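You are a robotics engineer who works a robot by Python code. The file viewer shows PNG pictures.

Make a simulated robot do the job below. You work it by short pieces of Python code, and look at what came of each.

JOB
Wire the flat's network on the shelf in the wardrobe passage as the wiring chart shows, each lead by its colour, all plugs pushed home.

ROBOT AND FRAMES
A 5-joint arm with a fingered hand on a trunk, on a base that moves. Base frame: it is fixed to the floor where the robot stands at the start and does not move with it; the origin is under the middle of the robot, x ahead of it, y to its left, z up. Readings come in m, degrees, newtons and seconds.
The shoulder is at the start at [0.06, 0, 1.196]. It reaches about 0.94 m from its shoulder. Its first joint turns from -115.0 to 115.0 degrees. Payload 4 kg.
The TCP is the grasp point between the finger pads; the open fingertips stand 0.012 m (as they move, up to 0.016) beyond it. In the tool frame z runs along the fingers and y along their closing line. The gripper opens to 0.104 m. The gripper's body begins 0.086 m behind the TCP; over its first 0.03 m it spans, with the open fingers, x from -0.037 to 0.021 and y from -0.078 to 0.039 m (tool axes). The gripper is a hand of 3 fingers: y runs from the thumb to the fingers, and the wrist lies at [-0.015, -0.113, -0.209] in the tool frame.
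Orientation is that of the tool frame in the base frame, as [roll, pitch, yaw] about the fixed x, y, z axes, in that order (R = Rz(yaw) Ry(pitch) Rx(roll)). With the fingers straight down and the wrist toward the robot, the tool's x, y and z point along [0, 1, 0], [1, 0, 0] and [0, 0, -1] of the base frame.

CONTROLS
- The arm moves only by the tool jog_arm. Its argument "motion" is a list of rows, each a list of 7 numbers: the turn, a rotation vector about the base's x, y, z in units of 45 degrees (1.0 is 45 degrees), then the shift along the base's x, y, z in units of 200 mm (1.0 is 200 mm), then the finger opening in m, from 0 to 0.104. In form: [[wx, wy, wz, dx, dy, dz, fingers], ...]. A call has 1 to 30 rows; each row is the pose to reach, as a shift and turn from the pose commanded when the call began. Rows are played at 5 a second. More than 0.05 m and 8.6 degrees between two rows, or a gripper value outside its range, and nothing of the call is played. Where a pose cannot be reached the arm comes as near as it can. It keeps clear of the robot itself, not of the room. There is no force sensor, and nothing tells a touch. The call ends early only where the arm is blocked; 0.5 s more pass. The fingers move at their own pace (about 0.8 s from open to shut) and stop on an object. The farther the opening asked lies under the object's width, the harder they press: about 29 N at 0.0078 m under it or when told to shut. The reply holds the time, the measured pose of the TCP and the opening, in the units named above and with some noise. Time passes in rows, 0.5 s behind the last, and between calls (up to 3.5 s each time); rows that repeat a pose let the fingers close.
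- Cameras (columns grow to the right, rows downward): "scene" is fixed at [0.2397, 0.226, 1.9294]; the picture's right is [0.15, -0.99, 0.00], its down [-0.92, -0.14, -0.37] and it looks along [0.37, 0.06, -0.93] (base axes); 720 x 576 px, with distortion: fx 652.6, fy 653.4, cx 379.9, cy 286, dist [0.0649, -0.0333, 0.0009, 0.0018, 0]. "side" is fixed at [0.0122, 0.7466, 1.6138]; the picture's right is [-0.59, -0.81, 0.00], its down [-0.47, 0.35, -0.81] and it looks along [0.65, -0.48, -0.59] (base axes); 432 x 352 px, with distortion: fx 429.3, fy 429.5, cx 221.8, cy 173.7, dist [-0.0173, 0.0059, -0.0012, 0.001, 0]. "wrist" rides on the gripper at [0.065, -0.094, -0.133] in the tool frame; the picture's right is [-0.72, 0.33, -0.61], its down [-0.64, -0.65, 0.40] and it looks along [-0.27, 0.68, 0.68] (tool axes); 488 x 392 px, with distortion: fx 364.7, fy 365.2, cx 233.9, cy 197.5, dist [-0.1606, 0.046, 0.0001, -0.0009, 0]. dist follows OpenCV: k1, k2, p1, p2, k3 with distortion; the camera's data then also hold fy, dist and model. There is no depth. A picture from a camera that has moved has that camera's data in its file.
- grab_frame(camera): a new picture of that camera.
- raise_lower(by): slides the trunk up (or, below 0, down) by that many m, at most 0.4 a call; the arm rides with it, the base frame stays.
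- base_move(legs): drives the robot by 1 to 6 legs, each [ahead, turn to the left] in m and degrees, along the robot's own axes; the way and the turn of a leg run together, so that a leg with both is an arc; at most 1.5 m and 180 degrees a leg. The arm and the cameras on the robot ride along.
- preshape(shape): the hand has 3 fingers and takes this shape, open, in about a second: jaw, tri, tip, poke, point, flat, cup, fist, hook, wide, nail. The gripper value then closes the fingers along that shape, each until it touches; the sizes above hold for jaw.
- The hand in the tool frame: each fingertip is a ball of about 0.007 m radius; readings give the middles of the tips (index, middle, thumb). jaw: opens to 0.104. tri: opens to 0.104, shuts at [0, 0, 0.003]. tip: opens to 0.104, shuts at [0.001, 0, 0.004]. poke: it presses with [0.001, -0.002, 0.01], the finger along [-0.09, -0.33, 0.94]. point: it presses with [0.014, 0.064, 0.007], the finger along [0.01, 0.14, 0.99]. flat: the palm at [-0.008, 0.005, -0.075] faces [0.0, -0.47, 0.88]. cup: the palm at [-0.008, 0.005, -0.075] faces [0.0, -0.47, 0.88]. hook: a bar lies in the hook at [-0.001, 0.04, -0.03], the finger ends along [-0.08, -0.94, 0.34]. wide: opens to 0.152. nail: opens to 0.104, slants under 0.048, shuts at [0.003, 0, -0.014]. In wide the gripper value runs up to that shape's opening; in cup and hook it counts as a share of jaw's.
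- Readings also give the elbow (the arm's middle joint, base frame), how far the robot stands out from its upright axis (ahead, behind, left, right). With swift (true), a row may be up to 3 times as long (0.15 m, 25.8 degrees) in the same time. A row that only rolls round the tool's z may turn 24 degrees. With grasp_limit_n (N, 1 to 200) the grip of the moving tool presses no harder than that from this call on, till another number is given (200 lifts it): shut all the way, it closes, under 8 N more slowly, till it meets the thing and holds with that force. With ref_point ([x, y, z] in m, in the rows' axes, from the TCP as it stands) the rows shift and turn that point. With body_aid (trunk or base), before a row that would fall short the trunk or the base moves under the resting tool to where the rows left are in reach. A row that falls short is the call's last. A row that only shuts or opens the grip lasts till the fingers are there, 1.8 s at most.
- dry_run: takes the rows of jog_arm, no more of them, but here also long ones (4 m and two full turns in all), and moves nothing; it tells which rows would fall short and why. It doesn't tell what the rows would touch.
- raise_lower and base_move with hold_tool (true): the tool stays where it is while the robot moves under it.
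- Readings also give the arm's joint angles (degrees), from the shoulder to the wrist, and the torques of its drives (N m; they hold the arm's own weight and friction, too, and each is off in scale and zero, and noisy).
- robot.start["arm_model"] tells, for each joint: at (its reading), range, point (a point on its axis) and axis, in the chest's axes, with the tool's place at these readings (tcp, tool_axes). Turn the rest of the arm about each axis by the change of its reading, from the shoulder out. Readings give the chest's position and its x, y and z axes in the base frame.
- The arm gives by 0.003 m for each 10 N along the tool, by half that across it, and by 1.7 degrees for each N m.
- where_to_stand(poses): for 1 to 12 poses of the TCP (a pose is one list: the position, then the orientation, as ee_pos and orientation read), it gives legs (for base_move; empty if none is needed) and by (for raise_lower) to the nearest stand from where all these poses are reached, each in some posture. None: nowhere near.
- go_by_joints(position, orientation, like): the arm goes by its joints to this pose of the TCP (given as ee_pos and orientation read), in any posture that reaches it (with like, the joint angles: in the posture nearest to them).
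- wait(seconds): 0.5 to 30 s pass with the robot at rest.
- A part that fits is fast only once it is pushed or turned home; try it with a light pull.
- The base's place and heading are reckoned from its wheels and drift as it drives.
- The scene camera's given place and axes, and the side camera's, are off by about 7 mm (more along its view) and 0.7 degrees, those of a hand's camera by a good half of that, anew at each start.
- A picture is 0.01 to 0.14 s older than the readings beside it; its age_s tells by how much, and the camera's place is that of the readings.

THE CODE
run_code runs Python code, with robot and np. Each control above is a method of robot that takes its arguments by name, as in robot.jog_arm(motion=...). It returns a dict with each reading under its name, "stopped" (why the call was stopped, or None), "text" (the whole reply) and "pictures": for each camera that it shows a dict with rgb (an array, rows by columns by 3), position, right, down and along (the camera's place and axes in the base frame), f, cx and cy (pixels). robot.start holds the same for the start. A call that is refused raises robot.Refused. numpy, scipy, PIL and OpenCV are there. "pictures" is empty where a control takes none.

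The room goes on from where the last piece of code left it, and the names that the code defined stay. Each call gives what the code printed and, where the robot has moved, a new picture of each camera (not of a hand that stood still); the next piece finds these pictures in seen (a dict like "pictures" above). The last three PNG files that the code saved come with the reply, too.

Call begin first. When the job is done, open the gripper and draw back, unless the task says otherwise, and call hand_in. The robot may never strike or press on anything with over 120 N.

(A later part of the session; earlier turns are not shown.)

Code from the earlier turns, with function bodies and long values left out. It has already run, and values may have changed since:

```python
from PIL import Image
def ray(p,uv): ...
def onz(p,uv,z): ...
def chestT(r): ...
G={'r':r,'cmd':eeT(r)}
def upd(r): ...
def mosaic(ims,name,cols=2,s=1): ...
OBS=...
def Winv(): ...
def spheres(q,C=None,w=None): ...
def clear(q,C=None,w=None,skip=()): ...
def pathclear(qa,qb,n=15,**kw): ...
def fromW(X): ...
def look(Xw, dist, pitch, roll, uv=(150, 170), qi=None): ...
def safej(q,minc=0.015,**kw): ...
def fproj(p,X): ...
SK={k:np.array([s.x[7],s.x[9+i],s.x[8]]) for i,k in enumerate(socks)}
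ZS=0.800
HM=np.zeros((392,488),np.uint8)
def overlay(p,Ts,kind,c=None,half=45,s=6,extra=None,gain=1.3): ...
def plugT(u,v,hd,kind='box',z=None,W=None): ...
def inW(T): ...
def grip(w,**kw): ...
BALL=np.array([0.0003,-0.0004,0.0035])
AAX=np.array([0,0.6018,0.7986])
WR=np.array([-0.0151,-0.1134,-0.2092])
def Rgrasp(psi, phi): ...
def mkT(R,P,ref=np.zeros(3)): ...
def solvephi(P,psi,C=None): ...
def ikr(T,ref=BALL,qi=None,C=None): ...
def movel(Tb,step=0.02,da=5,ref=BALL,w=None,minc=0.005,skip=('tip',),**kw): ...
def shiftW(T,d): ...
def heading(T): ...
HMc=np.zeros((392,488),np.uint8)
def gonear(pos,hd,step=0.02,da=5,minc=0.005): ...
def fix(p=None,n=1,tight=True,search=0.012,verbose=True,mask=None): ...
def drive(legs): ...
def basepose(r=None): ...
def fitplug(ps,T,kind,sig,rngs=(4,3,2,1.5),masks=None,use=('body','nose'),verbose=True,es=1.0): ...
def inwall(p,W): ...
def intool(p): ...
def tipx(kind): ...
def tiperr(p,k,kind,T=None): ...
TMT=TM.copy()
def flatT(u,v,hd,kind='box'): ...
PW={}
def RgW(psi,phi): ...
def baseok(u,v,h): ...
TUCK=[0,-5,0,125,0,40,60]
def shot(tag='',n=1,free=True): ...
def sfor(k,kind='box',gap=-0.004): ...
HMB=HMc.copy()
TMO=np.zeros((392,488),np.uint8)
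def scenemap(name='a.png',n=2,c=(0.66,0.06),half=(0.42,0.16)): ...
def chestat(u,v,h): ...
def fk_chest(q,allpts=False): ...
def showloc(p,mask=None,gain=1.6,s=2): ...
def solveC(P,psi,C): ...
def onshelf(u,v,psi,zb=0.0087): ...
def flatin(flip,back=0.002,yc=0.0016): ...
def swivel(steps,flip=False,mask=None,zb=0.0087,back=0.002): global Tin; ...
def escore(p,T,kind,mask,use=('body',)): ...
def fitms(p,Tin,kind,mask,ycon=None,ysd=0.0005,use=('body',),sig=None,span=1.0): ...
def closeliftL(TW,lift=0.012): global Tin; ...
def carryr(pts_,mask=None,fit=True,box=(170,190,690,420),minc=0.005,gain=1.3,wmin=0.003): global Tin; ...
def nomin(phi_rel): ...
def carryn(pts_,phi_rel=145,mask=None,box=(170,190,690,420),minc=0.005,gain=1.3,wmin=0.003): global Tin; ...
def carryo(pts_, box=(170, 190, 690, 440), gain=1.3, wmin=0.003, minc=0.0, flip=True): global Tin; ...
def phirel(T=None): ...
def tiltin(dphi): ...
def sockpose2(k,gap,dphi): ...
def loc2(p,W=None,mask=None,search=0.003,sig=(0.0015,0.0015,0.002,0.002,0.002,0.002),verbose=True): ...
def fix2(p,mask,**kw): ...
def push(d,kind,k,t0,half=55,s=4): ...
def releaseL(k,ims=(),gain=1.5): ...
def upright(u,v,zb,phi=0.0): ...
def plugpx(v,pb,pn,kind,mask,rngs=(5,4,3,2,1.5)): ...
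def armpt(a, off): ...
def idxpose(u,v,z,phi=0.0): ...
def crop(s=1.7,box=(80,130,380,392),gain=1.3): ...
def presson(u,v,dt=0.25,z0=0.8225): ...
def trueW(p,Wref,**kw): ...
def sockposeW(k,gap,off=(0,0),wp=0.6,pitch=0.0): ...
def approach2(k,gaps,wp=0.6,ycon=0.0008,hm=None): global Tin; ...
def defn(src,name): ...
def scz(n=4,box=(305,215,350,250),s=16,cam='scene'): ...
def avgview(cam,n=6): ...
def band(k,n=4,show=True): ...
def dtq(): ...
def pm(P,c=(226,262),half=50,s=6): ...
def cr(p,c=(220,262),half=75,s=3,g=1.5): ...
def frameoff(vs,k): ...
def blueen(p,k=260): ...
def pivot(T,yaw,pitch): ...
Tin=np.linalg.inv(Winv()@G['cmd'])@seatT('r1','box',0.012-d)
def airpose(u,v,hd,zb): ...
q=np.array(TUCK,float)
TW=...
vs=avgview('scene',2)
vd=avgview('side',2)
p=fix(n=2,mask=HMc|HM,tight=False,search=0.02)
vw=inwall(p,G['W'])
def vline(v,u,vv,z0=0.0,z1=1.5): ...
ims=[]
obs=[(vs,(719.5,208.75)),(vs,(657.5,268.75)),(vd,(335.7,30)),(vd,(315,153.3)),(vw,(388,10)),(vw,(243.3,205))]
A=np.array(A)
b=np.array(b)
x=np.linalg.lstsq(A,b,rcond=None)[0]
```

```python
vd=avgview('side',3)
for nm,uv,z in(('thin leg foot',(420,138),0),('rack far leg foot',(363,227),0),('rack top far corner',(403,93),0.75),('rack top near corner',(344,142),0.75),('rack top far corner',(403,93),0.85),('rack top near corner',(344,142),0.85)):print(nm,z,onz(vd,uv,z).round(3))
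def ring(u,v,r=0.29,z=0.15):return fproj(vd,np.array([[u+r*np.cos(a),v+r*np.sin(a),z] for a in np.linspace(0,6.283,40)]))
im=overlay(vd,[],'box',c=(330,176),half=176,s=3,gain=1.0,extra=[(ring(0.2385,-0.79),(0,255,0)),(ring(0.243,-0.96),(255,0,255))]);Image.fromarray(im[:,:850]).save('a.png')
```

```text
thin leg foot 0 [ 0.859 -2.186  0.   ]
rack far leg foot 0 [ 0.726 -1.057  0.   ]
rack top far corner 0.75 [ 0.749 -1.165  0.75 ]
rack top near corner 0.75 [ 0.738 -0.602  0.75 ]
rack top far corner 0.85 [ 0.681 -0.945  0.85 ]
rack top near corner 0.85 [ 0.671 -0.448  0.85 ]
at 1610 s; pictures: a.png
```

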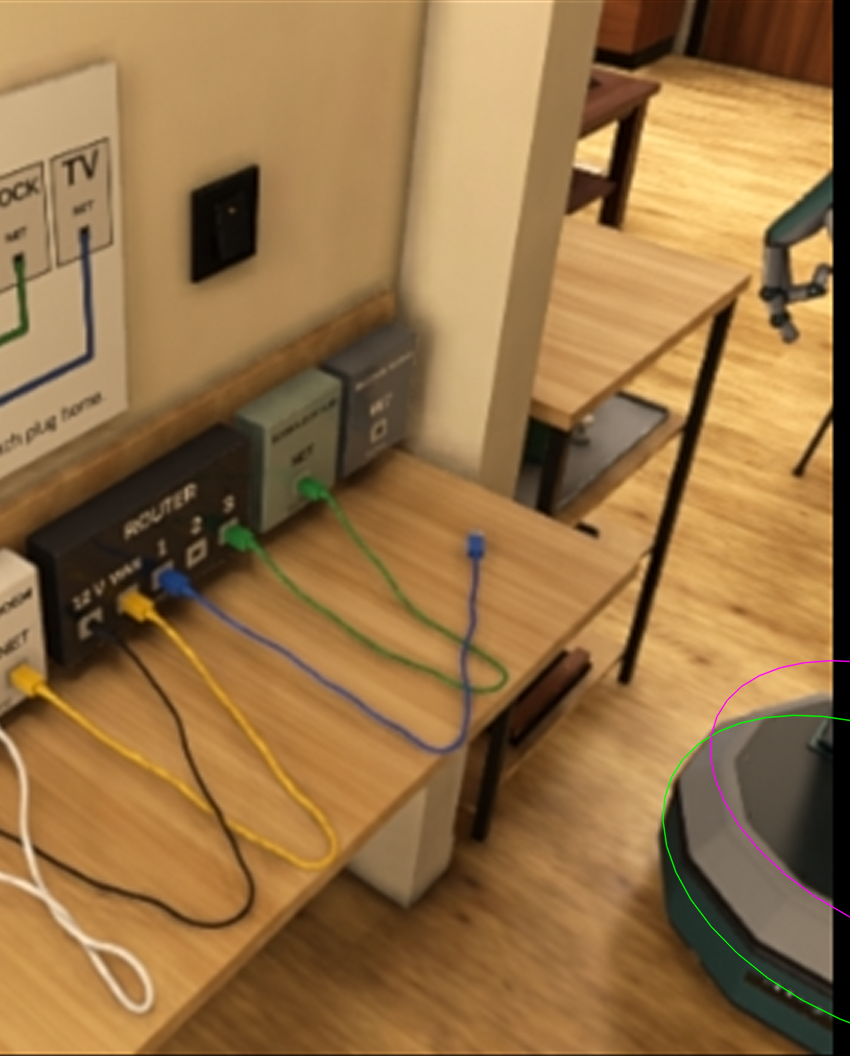

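```python
OBS['pillar']=([0.733,-0.52,0],[1.2,-0.372,3]);OBS['rack']=([0.69,-1.15,0],[1.2,-0.5,0.85])
drive([[0,33.6],[-0.107,0],[0,-35],[0.08,0]])
q,e=look((0.76,-0.20,0.85),0.30,140,50,uv=(170,170));print(q.round(1),clear(q));safej(q,0.02)
p=fix(n=2,mask=HMc|HM,tight=False,search=0.03);v=inwall(p,G['W']);print(basepose())
TW=fitplug(v,PW['b2'],'box',[1e-4,0.005,0.1,0.003,0.003,0.0001],masks=[HMc],rngs=(5,4,3,2,1.5));print(inW(G['W']@TW))
Image.fromarray(overlay(v,[TW],'box',half=50,s=5,gain=1.3)).save('a.png')
```

```text
base [ 0.2984 -0.7979 89.4444]
[ 43.4  32.9   0.  113.3   0.   -6.2  50. ] (0.0208, 'palm-pillar')
loc n 7 rms px 0.07 rot [ 0.09 -0.01 -0.11] shift mm [-0.8  0.1  0.5] 
(np.float64(0.3003090803819518), np.float64(-0.7982705746555816), np.float64(89.54985433994351))
fit n 74 med px 0.11 d deg [ 0.   0.  -1.5] mm [ 1.71  0.65 -0.  ]
uvz [ 0.6568 -0.2412  0.8062] rpy [ -0.    0.  -56.5]
at 1619 s; pictures: scene, wrist, side, a.png
```

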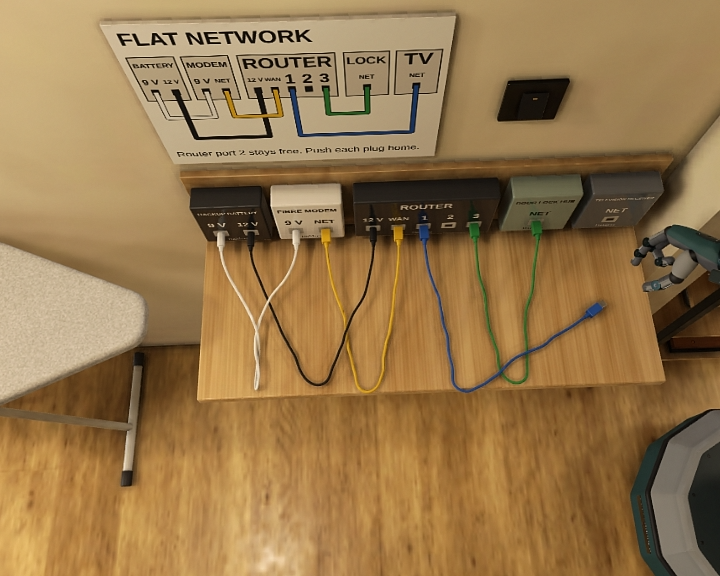

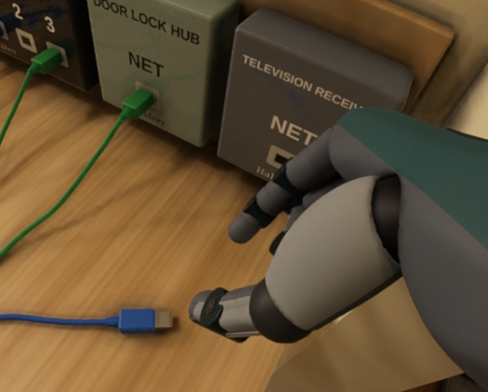

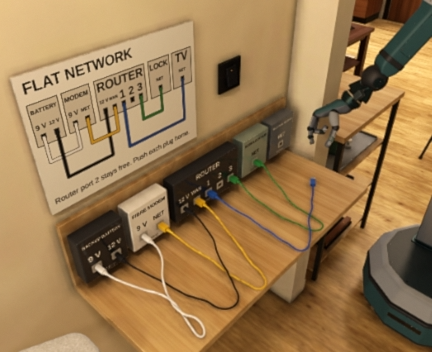

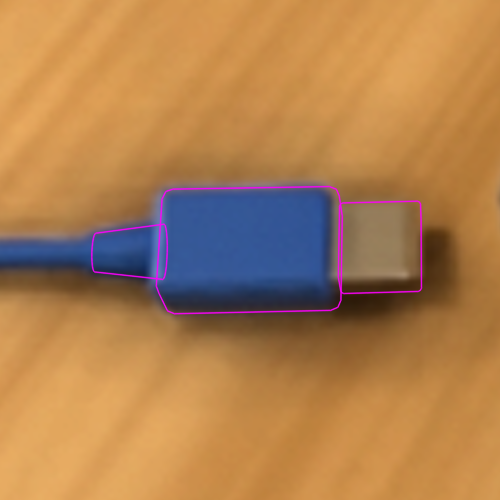

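```python
c=(TW@np.array([-0.006,0,0,1]))[:3];hd=heading(G['W']@TW)+1
T,phi=onshelf(c[0],c[1],180+hd,0.09);print(phi,clear(ikr(T)[0]));movel(T,step=0.015,minc=0.01,w=0.026)
ims=[]
for zb in(0.04,0.017):
    T,phi=onshelf(c[0],c[1],180+hd,zb);movel(T,step=0.01,minc=-0.02);p=fix2(shot('fix',2),HMc,search=0.005);v=inwall(p,G['W'])
    T2=fitplug(v,TW,'box',[1e-4,0.005,0.03,0.002,0.002,0.0005],masks=[TMO],use=('body',),rngs=(4,3,2,1.5));print(inW(G['W']@T2));ims.append(overlay(v,[TW,T2],'box',half=60,s=4,gain=1.5))
tq=np.array(G['r']['joint torques']);TW=T2;c=(TW@np.array([-0.006,0,0,1]))[:3]
for zb in(0.0105,0.009,0.008,0.0072):
    T,phi=onshelf(c[0],c[1],180+hd,zb);movel(T,step=0.005,minc=-0.02);print(zb,dtq())
    if dtq()[5]>0.12:break
grip(0.0,grasp_limit_n=4);upd(robot.wait(seconds=0.7));print(G['r']['width'],G['r']['fingertips'][::2],dtq());p=shot('push');ims.append(overlay(intool(p),[flatin(True,0.006,0.0012)],'box',half=60,s=4,gain=1.5))
mosaic(ims,'a.png',3)
```

```text
13.847688020830473 (0.0703, 'wrist-pillar')
loc2 n 15 med px 0.04 rot [-0.12 -0.01  0.02] shift mm [-0.5  0.7 -0.3]
fit n 25 med px 0.30 d deg [ 0.   0.  -0.2] mm [-0.24 -0.15 -0.09]
uvz [ 0.6565 -0.2411  0.8062] rpy [ -0.    0.  -56.8]
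loc2 n 9 med px 0.05 rot [0.01 0.   0.02] shift mm [-0.1  0.5 -0.4]
fit n 43 med px 0.32 d deg [ 0.  -0.   1.1] mm [-0.19  0.05 -0.02]
uvz [ 0.6567 -0.241   0.8062] rpy [ -0.   -0.  -55.4]
0.0105 [-0.07  0.23 -0.19 -0.13 -0.01 -0.1  -0.02]
0.009 [-0.07 -0.02 -0.1   0.13 -0.07 -0.13  0.  ]
0.008 [-0.25  0.27 -0.1  -0.15  0.04 -0.13  0.04]
0.0072 [-0.08  0.65 -0.17  0.84  0.01  0.21 -0.03]
0.0156 [[0.0004, 0.0139, 0.0038], [0.0012, -0.0139, 0.0023]] [-0.09  1.28  0.04  0.7   0.02  0.2  -0.07]
at 1629 s; pictures: scene, wrist, side, a.png
```

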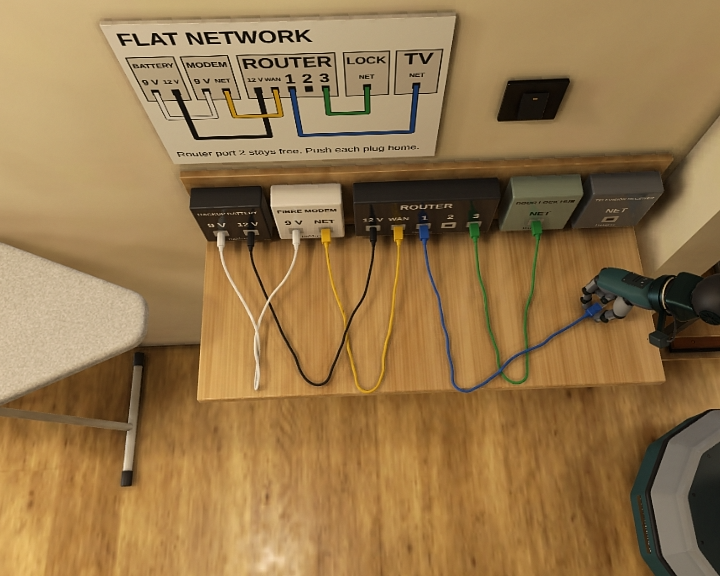

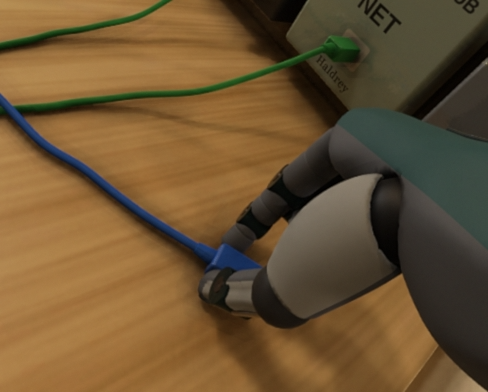

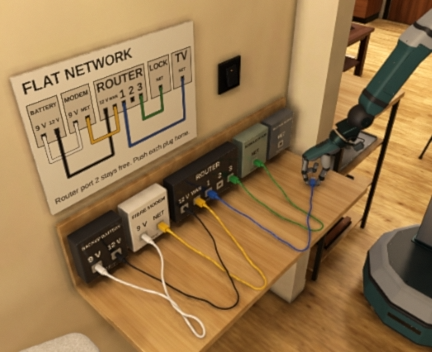

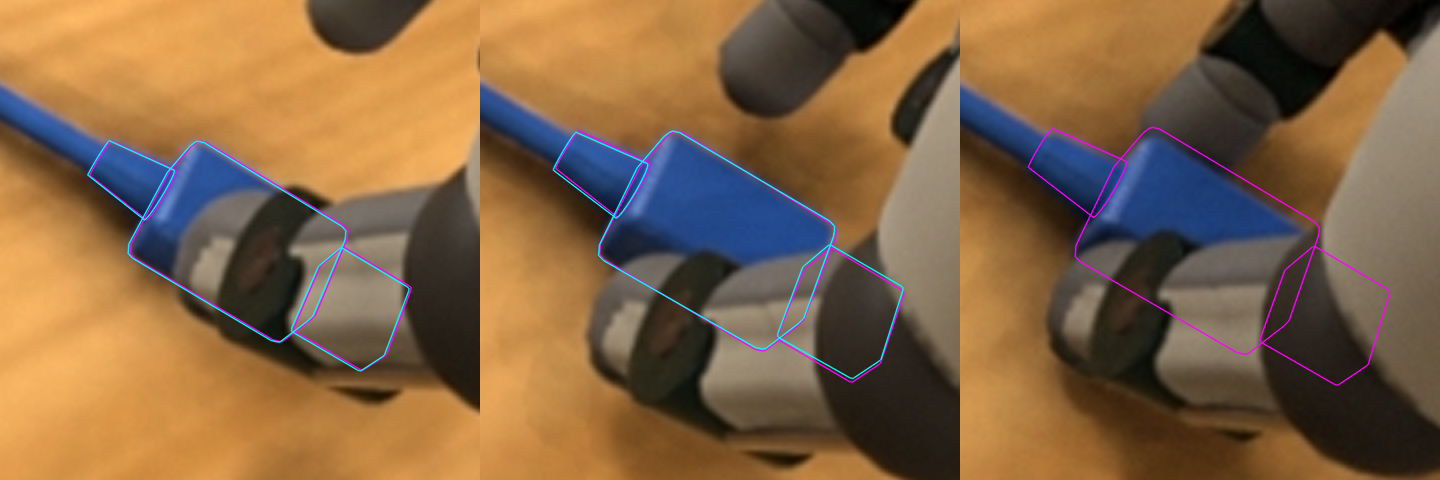

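```python
for uu,vv,hd_ in((0.635,-0.265,8),(0.635,-0.265,11),(0.635,-0.265,13)):T,phi=airpose(uu,vv,hd_,0.008);print(hd_,round(phi,1),clear(ikr(T)[0],skip=('tip',)))
swivel([(0.650,-0.243,-38),(0.645,-0.251,-20),(0.640,-0.258,-5)],True,TMT,0.0077,0.006);print(dtq());im0=np.array(Image.open('a.png'))
swivel([(0.637,-0.262,4),(0.635,-0.265,9)],True,TMT,0.0082,0.0065);print(dtq());Image.fromarray(im0).save('b.png')
```

```text
8 -40.9 (0.0271, 'thumb-shelf')
11 -46.0 (0.0244, 'finger-shelf')
13 -50.0 (0.0222, 'thumb-shelf')
(0.65, -0.243, -38) phi 1.0 w 0.0171 [[0.0013, 0.0143, 0.0025], [-0.0006, -0.014, 0.0023]] -19.08
inhand n 45 med 0.07 d deg [-0.   0.7 -0.6] mm [ 0.76 -0.37 -0.84] | centre [-6.5  0.8  5.7] axis [-1.    -0.011 -0.005] phi_rel -179.7
    uvz [ 0.6561 -0.2462  0.8054] rpy [ -0.    0.7 -38.6]
(0.645, -0.251, -20) phi -12.0 w 0.016 [[0.0011, 0.0135, 0.0041], [-0.0006, -0.014, 0.0023]] -18.7
inhand n 41 med 0.21 d deg [-0.4  1.8 -1. ] mm [ 1.03 -0.6  -1.56] | centre [-6.   0.6  7.9] axis [-0.971 -0.017  0.239] phi_rel 166.2
    uvz [ 0.6519 -0.2525  0.8047] rpy [ -0.4   1.8 -21. ]
(0.64, -0.258, -5) phi -24.9 w 0.0157 [[0.0011, 0.0135, 0.0041], [-0.0001, -0.0131, 0.0024]] -17.93
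inhand n 41 med 0.19 d deg [-0.5  0.9 -0.5] mm [ 0.82 -0.27 -1.02] | centre [-4.9  0.9  8.6] axis [-0.901 -0.009  0.434] phi_rel 154.3
    uvz [ 0.6469 -0.2573  0.8052] rpy [-0.5  0.9 -5.5]
[-0.01  1.22  0.11  0.39  0.02  0.05 -0.06]
(0.637, -0.262, 4) phi -35.1 w 0.0162 [[0.0011, 0.0135, 0.0041], [-0.0001, -0.0131, 0.0024]] -17.15
inhand n 42 med 0.18 d deg [ 0.2 -0.1 -0.5] mm [ 0.24 -0.02 -0.05] | centre [-4.1  1.2  9. ] axis [-0.819 -0.01   0.574] phi_rel 145.0
    uvz [ 0.6436 -0.26    0.8062] rpy [ 0.2 -0.1  3.5]
(0.635, -0.265, 9) phi -42.5 w 0.0162 [[0.0011, 0.0135, 0.0041], [-0.0001, -0.0131, 0.0024]] -17.29
inhand n 43 med 0.27 d deg [-0.2  1.4 -1. ] mm [ 0.21  0.05 -0.01] | centre [-3.3  1.2  9.5] axis [-0.721 -0.017  0.693] phi_rel 136.1
    uvz [ 0.6414 -0.2623  0.8062] rpy [-0.2  1.4  8. ]
[-0.19  1.86  0.01  1.6  -0.01 -0.14  0.  ]
at 1639 s; pictures: scene, wrist, side, a.png, b.png
```

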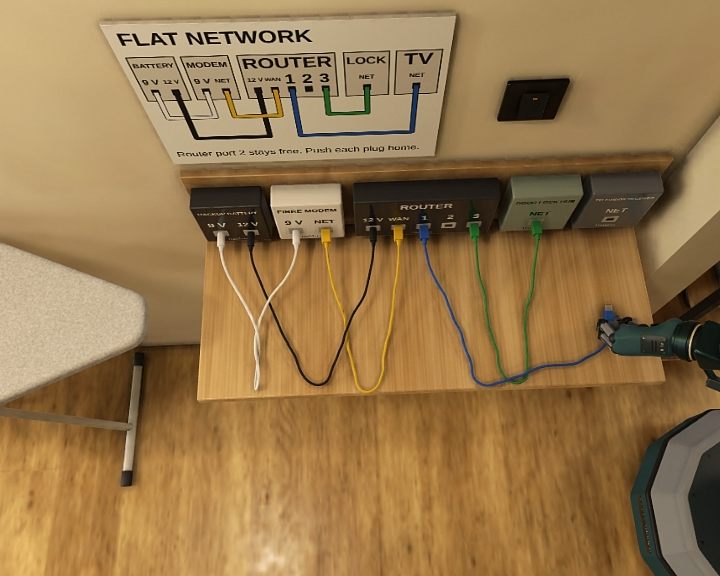

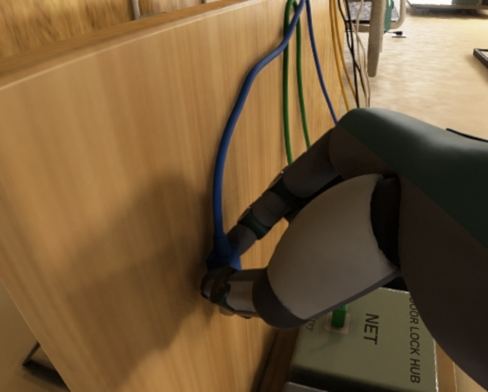

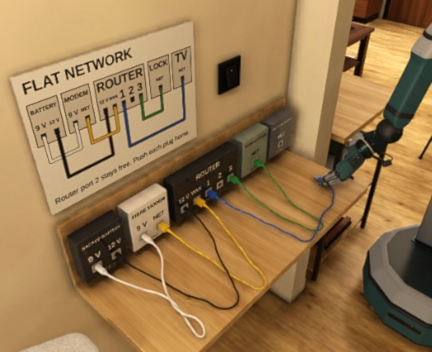

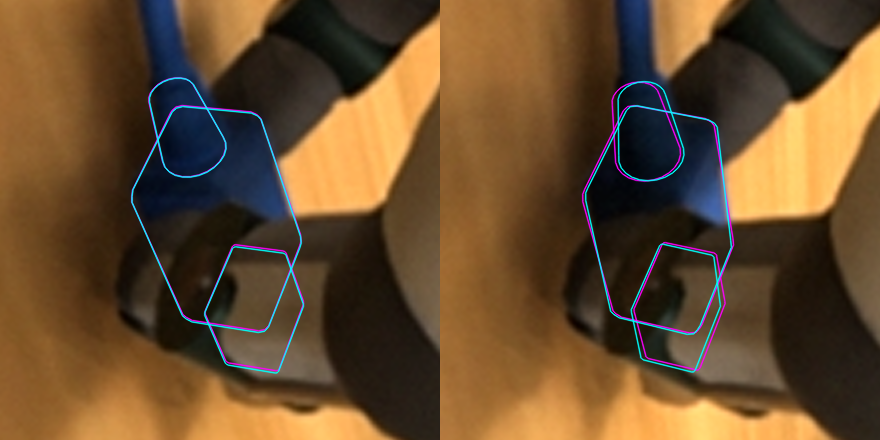

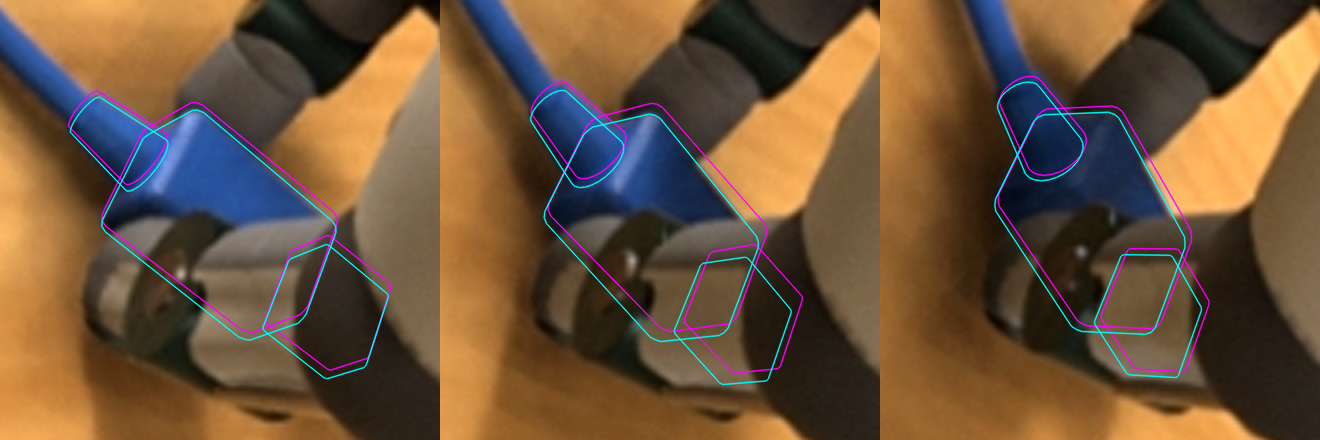

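```python
swivel([(0.633,-0.267,13),(0.632,-0.268,16.3)],True,TMT,0.0084,0.0065);print(dtq(),clear(G['r']['joint angles'],skip=('tip',)))
if G['r']['width']>0.011:
    grip(0.0,grasp_limit_n=20);upd(robot.wait(seconds=0.5));print(G['r']['width'],G['r']['fingertips'][::2]);T0=Tin.copy()
    movel(shiftW(G['cmd'],(0,0,0.025)),step=0.006,minc=-0.02);print(G['r']['width'])
    gonear((0.70,-0.27,0.865),0,step=0.008,minc=-0.02)
    p=fix2(shot('push',3),HMB,search=0.004);print(G['r']['width'],G['r']['fingertips'][::2]);vs=avgview('scene',4);pb=blueen(p);vb=blueen(vs,200);res=[]
    for yaw in(-3,-8):
        for pit in(0,-5):
            T=fit2(pb,vb,pivot(Tin,yaw,pit),sig=(0.03,0.15,0.1,0.003,0.003,0.003));res.append(T);tiperr(p,'tv','box',T)
    mosaic(show2(p,vs,'tv',res[2])+show2(p,vs,'tv',res[3]),'b.png',2)
```

```text
(0.633, -0.267, 13) phi -49.9 w 0.0162 [[0.0011, 0.0135, 0.0041], [-0.0001, -0.0131, 0.0024]] -17.3
inhand n 49 med 0.14 d deg [ 0.4  0.9 -0.5] mm [-0.04  0.03  0.4 ] | centre [-2.5  1.2  9.6] axis [-0.631 -0.009  0.775] phi_rel 129.2
    uvz [ 0.6389 -0.264   0.8067] rpy [ 0.4  0.9 12.5]
(0.632, -0.268, 16.3) phi -58.0 w 0.0162 [[0.0011, 0.0135, 0.0041], [-0.0001, -0.0131, 0.0024]] -17.99
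inhand n 49 med 0.14 d deg [-0.4 -0.8 -0.3] mm [0.33 0.05 0.61] | centre [-2.   1.3 10.1] axis [-0.541 -0.005  0.841] phi_rel 122.8
    uvz [ 0.6381 -0.2645  0.8069] rpy [-0.4 -0.8 16. ]
[ 0.3   1.16 -0.2   2.94 -0.04 -0.21 -0.03] (0.0181, 'thumb-shelf')
0.014 [[0.0002, 0.0135, 0.0043], [-0.0001, -0.0131, 0.0024]]
0.014
plug at uvz [ 0.7   -0.27   0.865] rpy [2.9 3.3 8.2] (0.0601, 'tip-shelf')
loc2 n 9 med px 0.09 rot [ 0.04  0.05 -0.04] shift mm [-0.1 -0.9 -1.3]
0.0137 [[0.0002, 0.0135, 0.0043], [0.0007, -0.0128, 0.0012]]
fit2 n 64/33 med 0.28/0.31 centre [-0.7 -1.3  7.9] axis [-0.554 -0.085  0.828] phi_rel 123.8
tip-socket mm (u,v,z) [-86.71   5.76   0.15] rpy [3.5 2.4 3.6]
fit2 n 68/33 med 0.24/0.60 centre [-1.  -1.3  8.2] axis [-0.561 -0.137  0.816] phi_rel 124.5
tip-socket mm (u,v,z) [-86.27   4.51   0.42] rpy [3.2 1.9 0.6]
fit2 n 71/30 med 0.28/0.54 centre [-1.3 -1.4  8.6] axis [-0.568 -0.178  0.804] phi_rel 125.2
tip-socket mm (u,v,z) [-85.85   3.45   0.69] rpy [ 3.   1.3 -1.9]
fit2 n 71/28 med 0.28/0.59 centre [-1.3 -1.4  8.6] axis [-0.569 -0.178  0.803] phi_rel 125.3
tip-socket mm (u,v,z) [-85.85   3.45   0.76] rpy [ 3.2  1.2 -1.8]
at 1650 s; pictures: scene, wrist, side, a.png, b.png
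```

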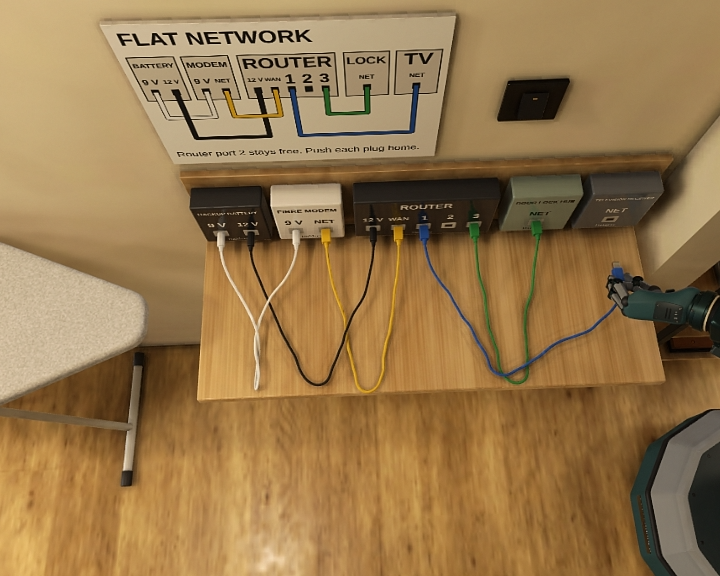

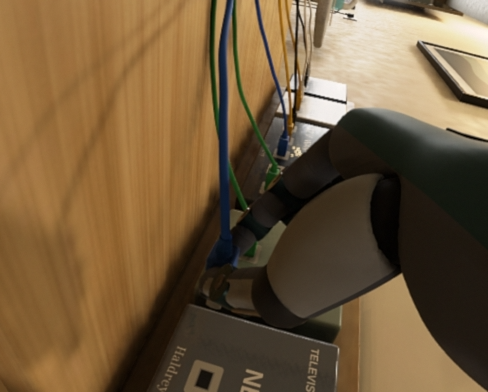

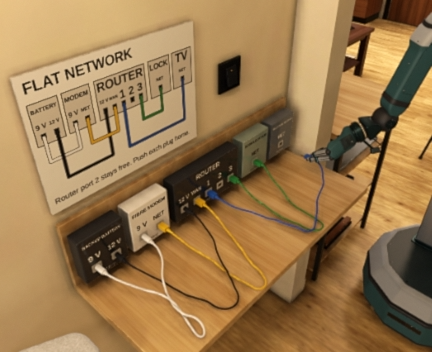

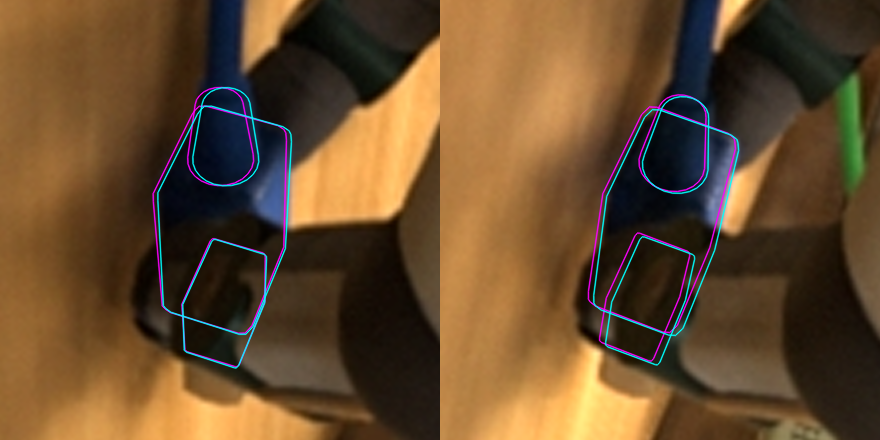

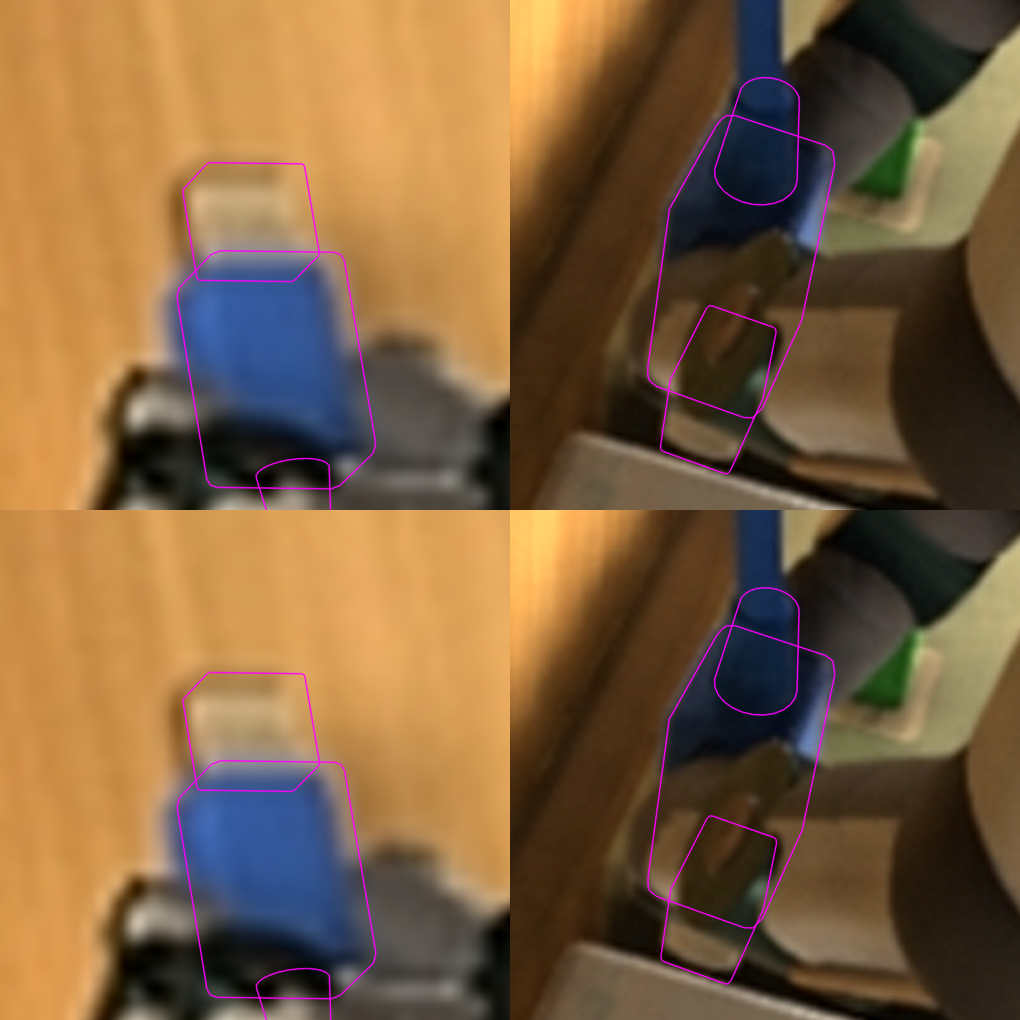

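```python
Tin=res[0].copy();s=sfor('tv')
def pilclear(q,C=None):
    Wi=Winv();o=[]
    for c,rr,n in spheres(q,C,None):
        c=Wi[:3,:3]@c+Wi[:3,3];lo,hi=OBS['pillar'];o.append((round(float(np.linalg.norm(np.maximum(0,np.maximum(np.array(lo)-c,c-np.array(hi))))-rr),4),n))
    return min(o)
for s_ in(0,s):
    C=chestT(G['r']).copy();C[:3,3]+=C[:3,0]*s_
    for gap in(0.03,-0.014):
        c=SK['tv']+np.array([-gap-tipx('box'),0,0]);tip=(Tin@np.array([tipx('box'),0,0,1]))[:3]
        q,T,ep,eo=ikr(plugT(c[0],c[1],0,z=c[2])@np.linalg.inv(Tin),ref=tip,C=C);print(round(s_,3),gap,q.round(1),round(eo,2),inW(T@Tin),pilclear(q,C),clear(q,C,skip=('tip',)))
gonear((0.745,-0.2761,0.865),0,step=0.008,minc=0.0)
ims=approachB('tv',(0.035,),wp=0.6);mosaic(ims,'a.png',2);sfor('tv');print(pilclear(G['r']['joint angles']))
```

```text
drive -0.011 mis now 0.8 D 0.491 margin -0.062
0 0.03 [ 41.   48.3   0.  109.9   0.  -41.4 -67.5] 1.34 uvz [ 0.7546 -0.2766  0.8654] rpy [0.4 0.5 1.2] (0.0426, 'palm') (0.0426, 'palm-pillar')
0 -0.014 [ 43.7  51.1   0.  103.    0.  -37.3 -68.8] 1.06 uvz [ 0.7986 -0.2757  0.865 ] rpy [-0.3 -0.4 -0.9] (0.0091, 'wrist') (0.0091, 'wrist-pillar')
-0.011 0.03 [ 40.5  48.9   0.  108.3   0.  -40.4 -67.3] 1.87 uvz [ 0.7546 -0.2769  0.8655] rpy [0.6 0.7 1.6] (0.0417, 'palm') (0.0417, 'palm-pillar')
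-0.011 -0.014 [ 43.1  51.8   0.  101.3   0.  -36.3 -68.5] 0.52 uvz [ 0.7986 -0.2759  0.8651] rpy [-0.2 -0.2 -0.5] (0.0078, 'wrist') (0.0078, 'wrist-pillar')
plug at uvz [ 0.745  -0.2761  0.865 ] rpy [0.6 0.7 1.7] (0.0483, 'palm-pillar')
loc2 n 12 med px 0.07 rot [-0.02 -0.01  0.  ] shift mm [ 0.1 -0.3  1.2]
fit2 n 45/38 med 0.14/0.27 centre [-1.1 -1.1  8.7] axis [-0.606 -0.091  0.79 ] phi_rel 127.5
tip-socket mm (u,v,z) [-34.34   0.39   0.33] rpy [ 0.2 -2.4  0.8]
w 0.0138 [[0.0002, 0.0135, 0.0043], [0.0, -0.0127, 0.0027]] [40.8, 47.8, 0.0, 110.4, 0.0, -40.7, -66.8]
drive -0.048 mis now 3.3 D 0.520 margin -0.061
(0.0451, 'palm')
at 1653 s; pictures: scene, wrist, side, a.png
```

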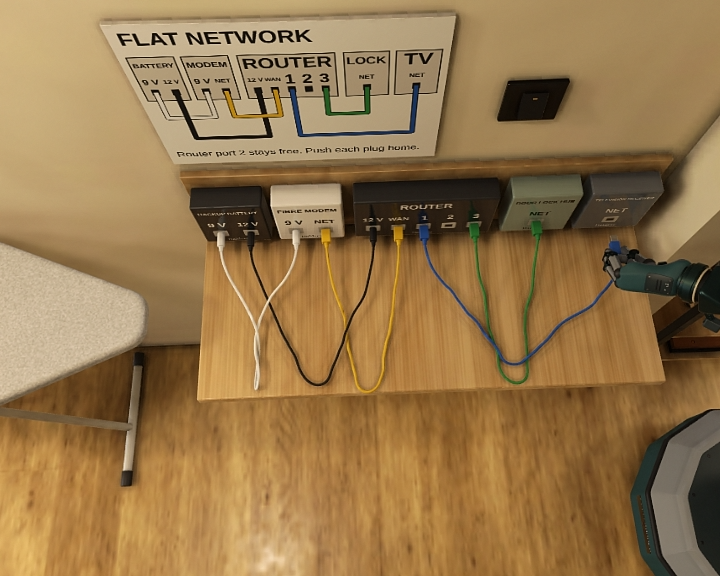

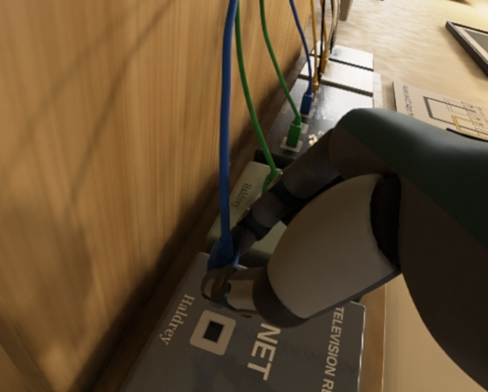

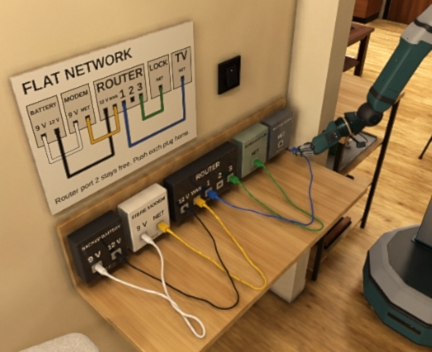

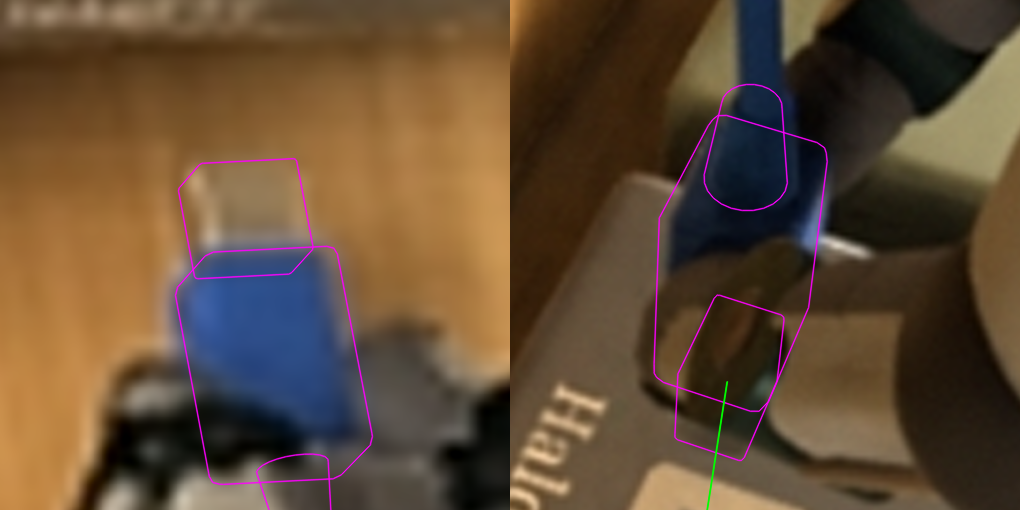

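```python
ims=approachB('tv',(0.016,0.009,0.005),wp=0.5);mosaic([ims[i] for i in(0,2,4,1,3,5)],'a.png',3);sfor('tv');print(pilclear(G['r']['joint angles']))
```

```text
loc2 n 8 med px 0.06 rot [0.1  0.06 0.04] shift mm [ 0.6  0.6 -0.9]
fit2 n 62/33 med 0.22/0.28 centre [-1.7 -0.8  8.8] axis [-0.578 -0.125  0.807] phi_rel 125.6
tip-socket mm (u,v,z) [-16.11  -1.2    0.42] rpy [-1.6  0.6 -2.7]
loc2 n 4 med px 0.06 rot [ 0.   -0.02 -0.01] shift mm [-0.1  0.2  0.6]
fit2 n 65/35 med 0.14/0.52 centre [-1.9 -0.6  9.1] axis [-0.578 -0.124  0.807] phi_rel 125.6
tip-socket mm (u,v,z) [-8.53  0.06 -0.73] rpy [-1.1 -2.9 -1.9]
loc2 n 4 med px 0.01 rot [0.01 0.   0.01] shift mm [-0.1 -0.7 -0.5]
fit2 n 65/35 med 0.17/0.39 centre [-2.3 -0.6  9.2] axis [-0.585 -0.093  0.805] phi_rel 126.0
tip-socket mm (u,v,z) [-4.55  1.49  1.04] rpy [-1.2 -3.6 -0.4]
w 0.013 [[0.0002, 0.0135, 0.0043], [-0.0001, -0.0134, 0.0033]] [42.5, 50.5, 0.0, 106.6, 0.0, -42.1, -68.8]
drive -0.052 mis now 3.7 D 0.518 margin -0.061
(0.0279, 'wrist')
at 1656 s; pictures: scene, wrist, side, a.png
```

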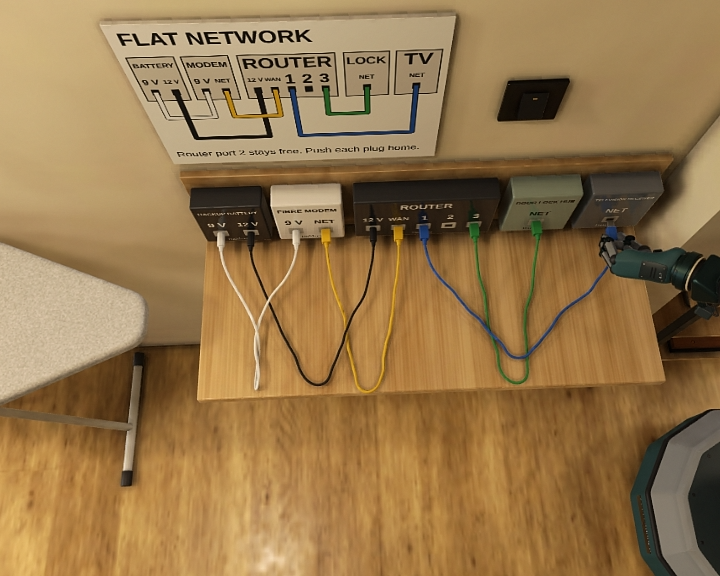

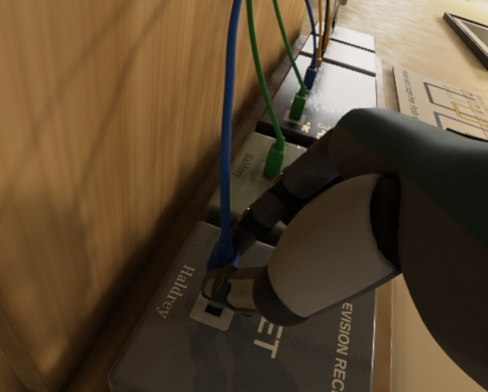

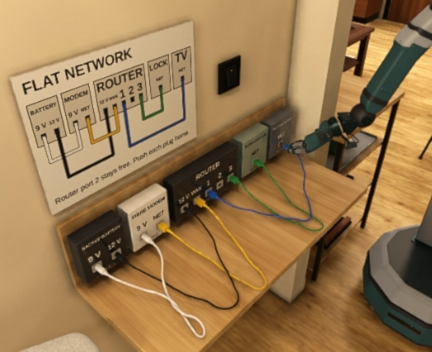

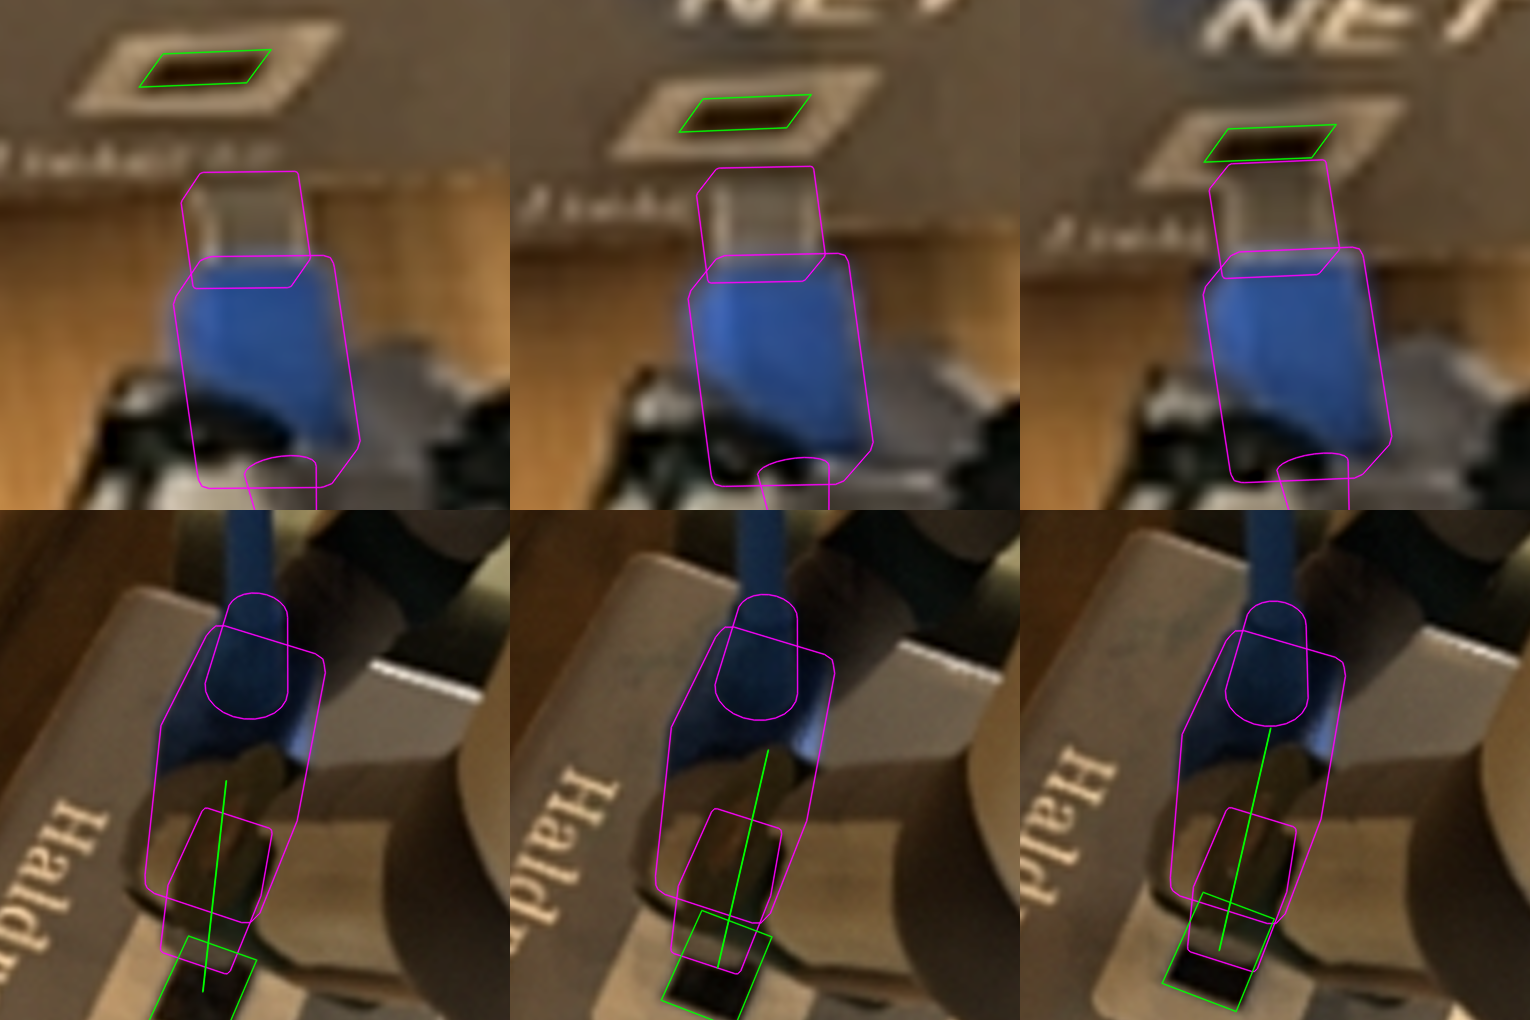

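```python
import inspect
movel(shiftW(G['cmd'],(0.001,-0.0008,-0.0005)),step=0.003,minc=-0.02)
p=fix2(shot('push',3),HMB,search=0.004);vs=avgview('scene',3)
Tin=fit2(blueen(p),blueen(vs,200),Tin,ws=1.2,sig=(0.02,0.06,0.06,0.002,0.002,0.002));tiperr(p,'tv','box');ims=show2(p,vs,'tv')
mosaic(ims,'a.png',2)
print(G['r']['width'],G['r']['joint angles'])
```

```text
loc2 n 3 med px 0.01 rot [-0.  0.  0.] shift mm [-0.   0.1 -0.4]
fit2 n 66/33 med 0.11/0.31 centre [-1.9 -0.9  8.4] axis [-0.584 -0.095  0.806] phi_rel 125.9
tip-socket mm (u,v,z) [-4.43  0.03  0.97] rpy [-1.6 -3.5 -0.6]
0.013 [42.6, 50.5, 0.0, 106.6, 0.0, -42.1, -68.8]
at 1657 s; pictures: scene, wrist, side, a.png
```

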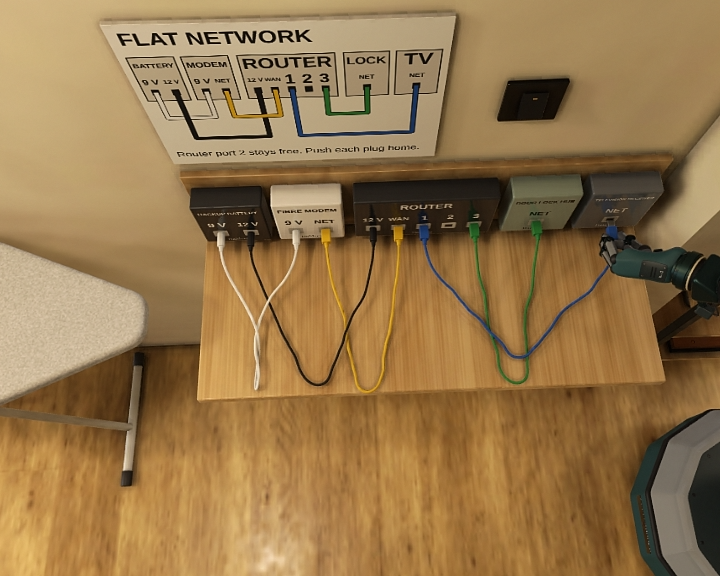

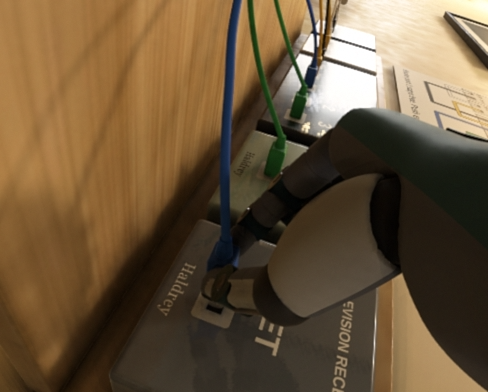

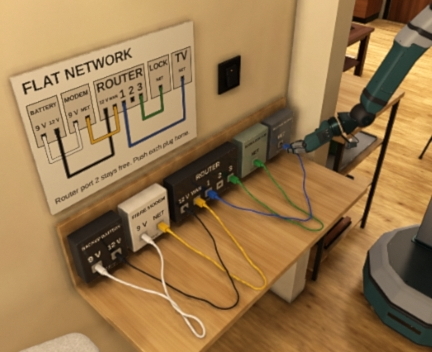

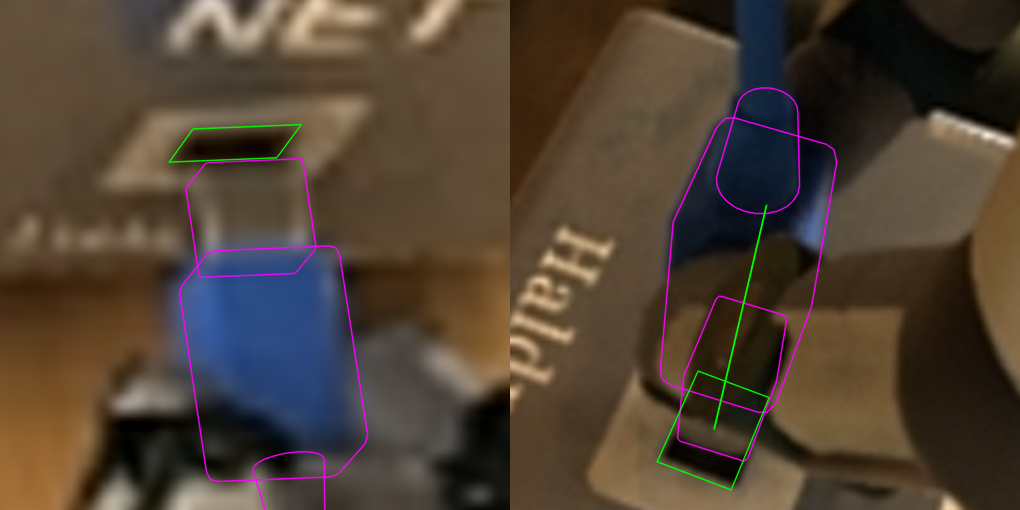

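```python
movel(shiftW(G['cmd'],(0.001,0,-0.0005)),step=0.003,minc=-0.02);upd(robot.wait(seconds=0.5))
t0=list(G['r']['joint torques']);G['F']=np.zeros(3);G['hm']=HMB
ims=[]
for i in range(5):
    p,im=push((0.0016,0,0),'box','tv',t0);d,im2=depthB('tv');ims+=[im,im2]
    if G['F'][0]>4:break
mosaic(ims,'a.png',4)
```

```text
cmd tip [-1.8 -0.   0.5] seen hand tip [-2.1 -0.1 -0.2] F [ 1.4  1.7 -1.2] w 0.013
   scene depth mm L/C/R [-3.2 -3.2 -3.2]
cmd tip [-0.2 -0.1  0.5] seen hand tip [-0.4  0.  -0.3] F [-0.4 -0.1  0.4] w 0.013
   scene depth mm L/C/R [-1.6 -1.6 -1.6]
cmd tip [ 1.4 -0.1  0.5] seen hand tip [ 1.3 -0.1 -0.2] F [ 3.4  2.3 -2.5] w 0.0135
   scene depth mm L/C/R [-0.4 -0.2  0. ]
cmd tip [ 3.  -0.2  0.5] seen hand tip None F [ 4.3  2.2 -2.2] w 0.0145
   scene depth mm L/C/R [0.6 0.4 0.2]
at 1662 s; pictures: scene, wrist, side, a.png
```

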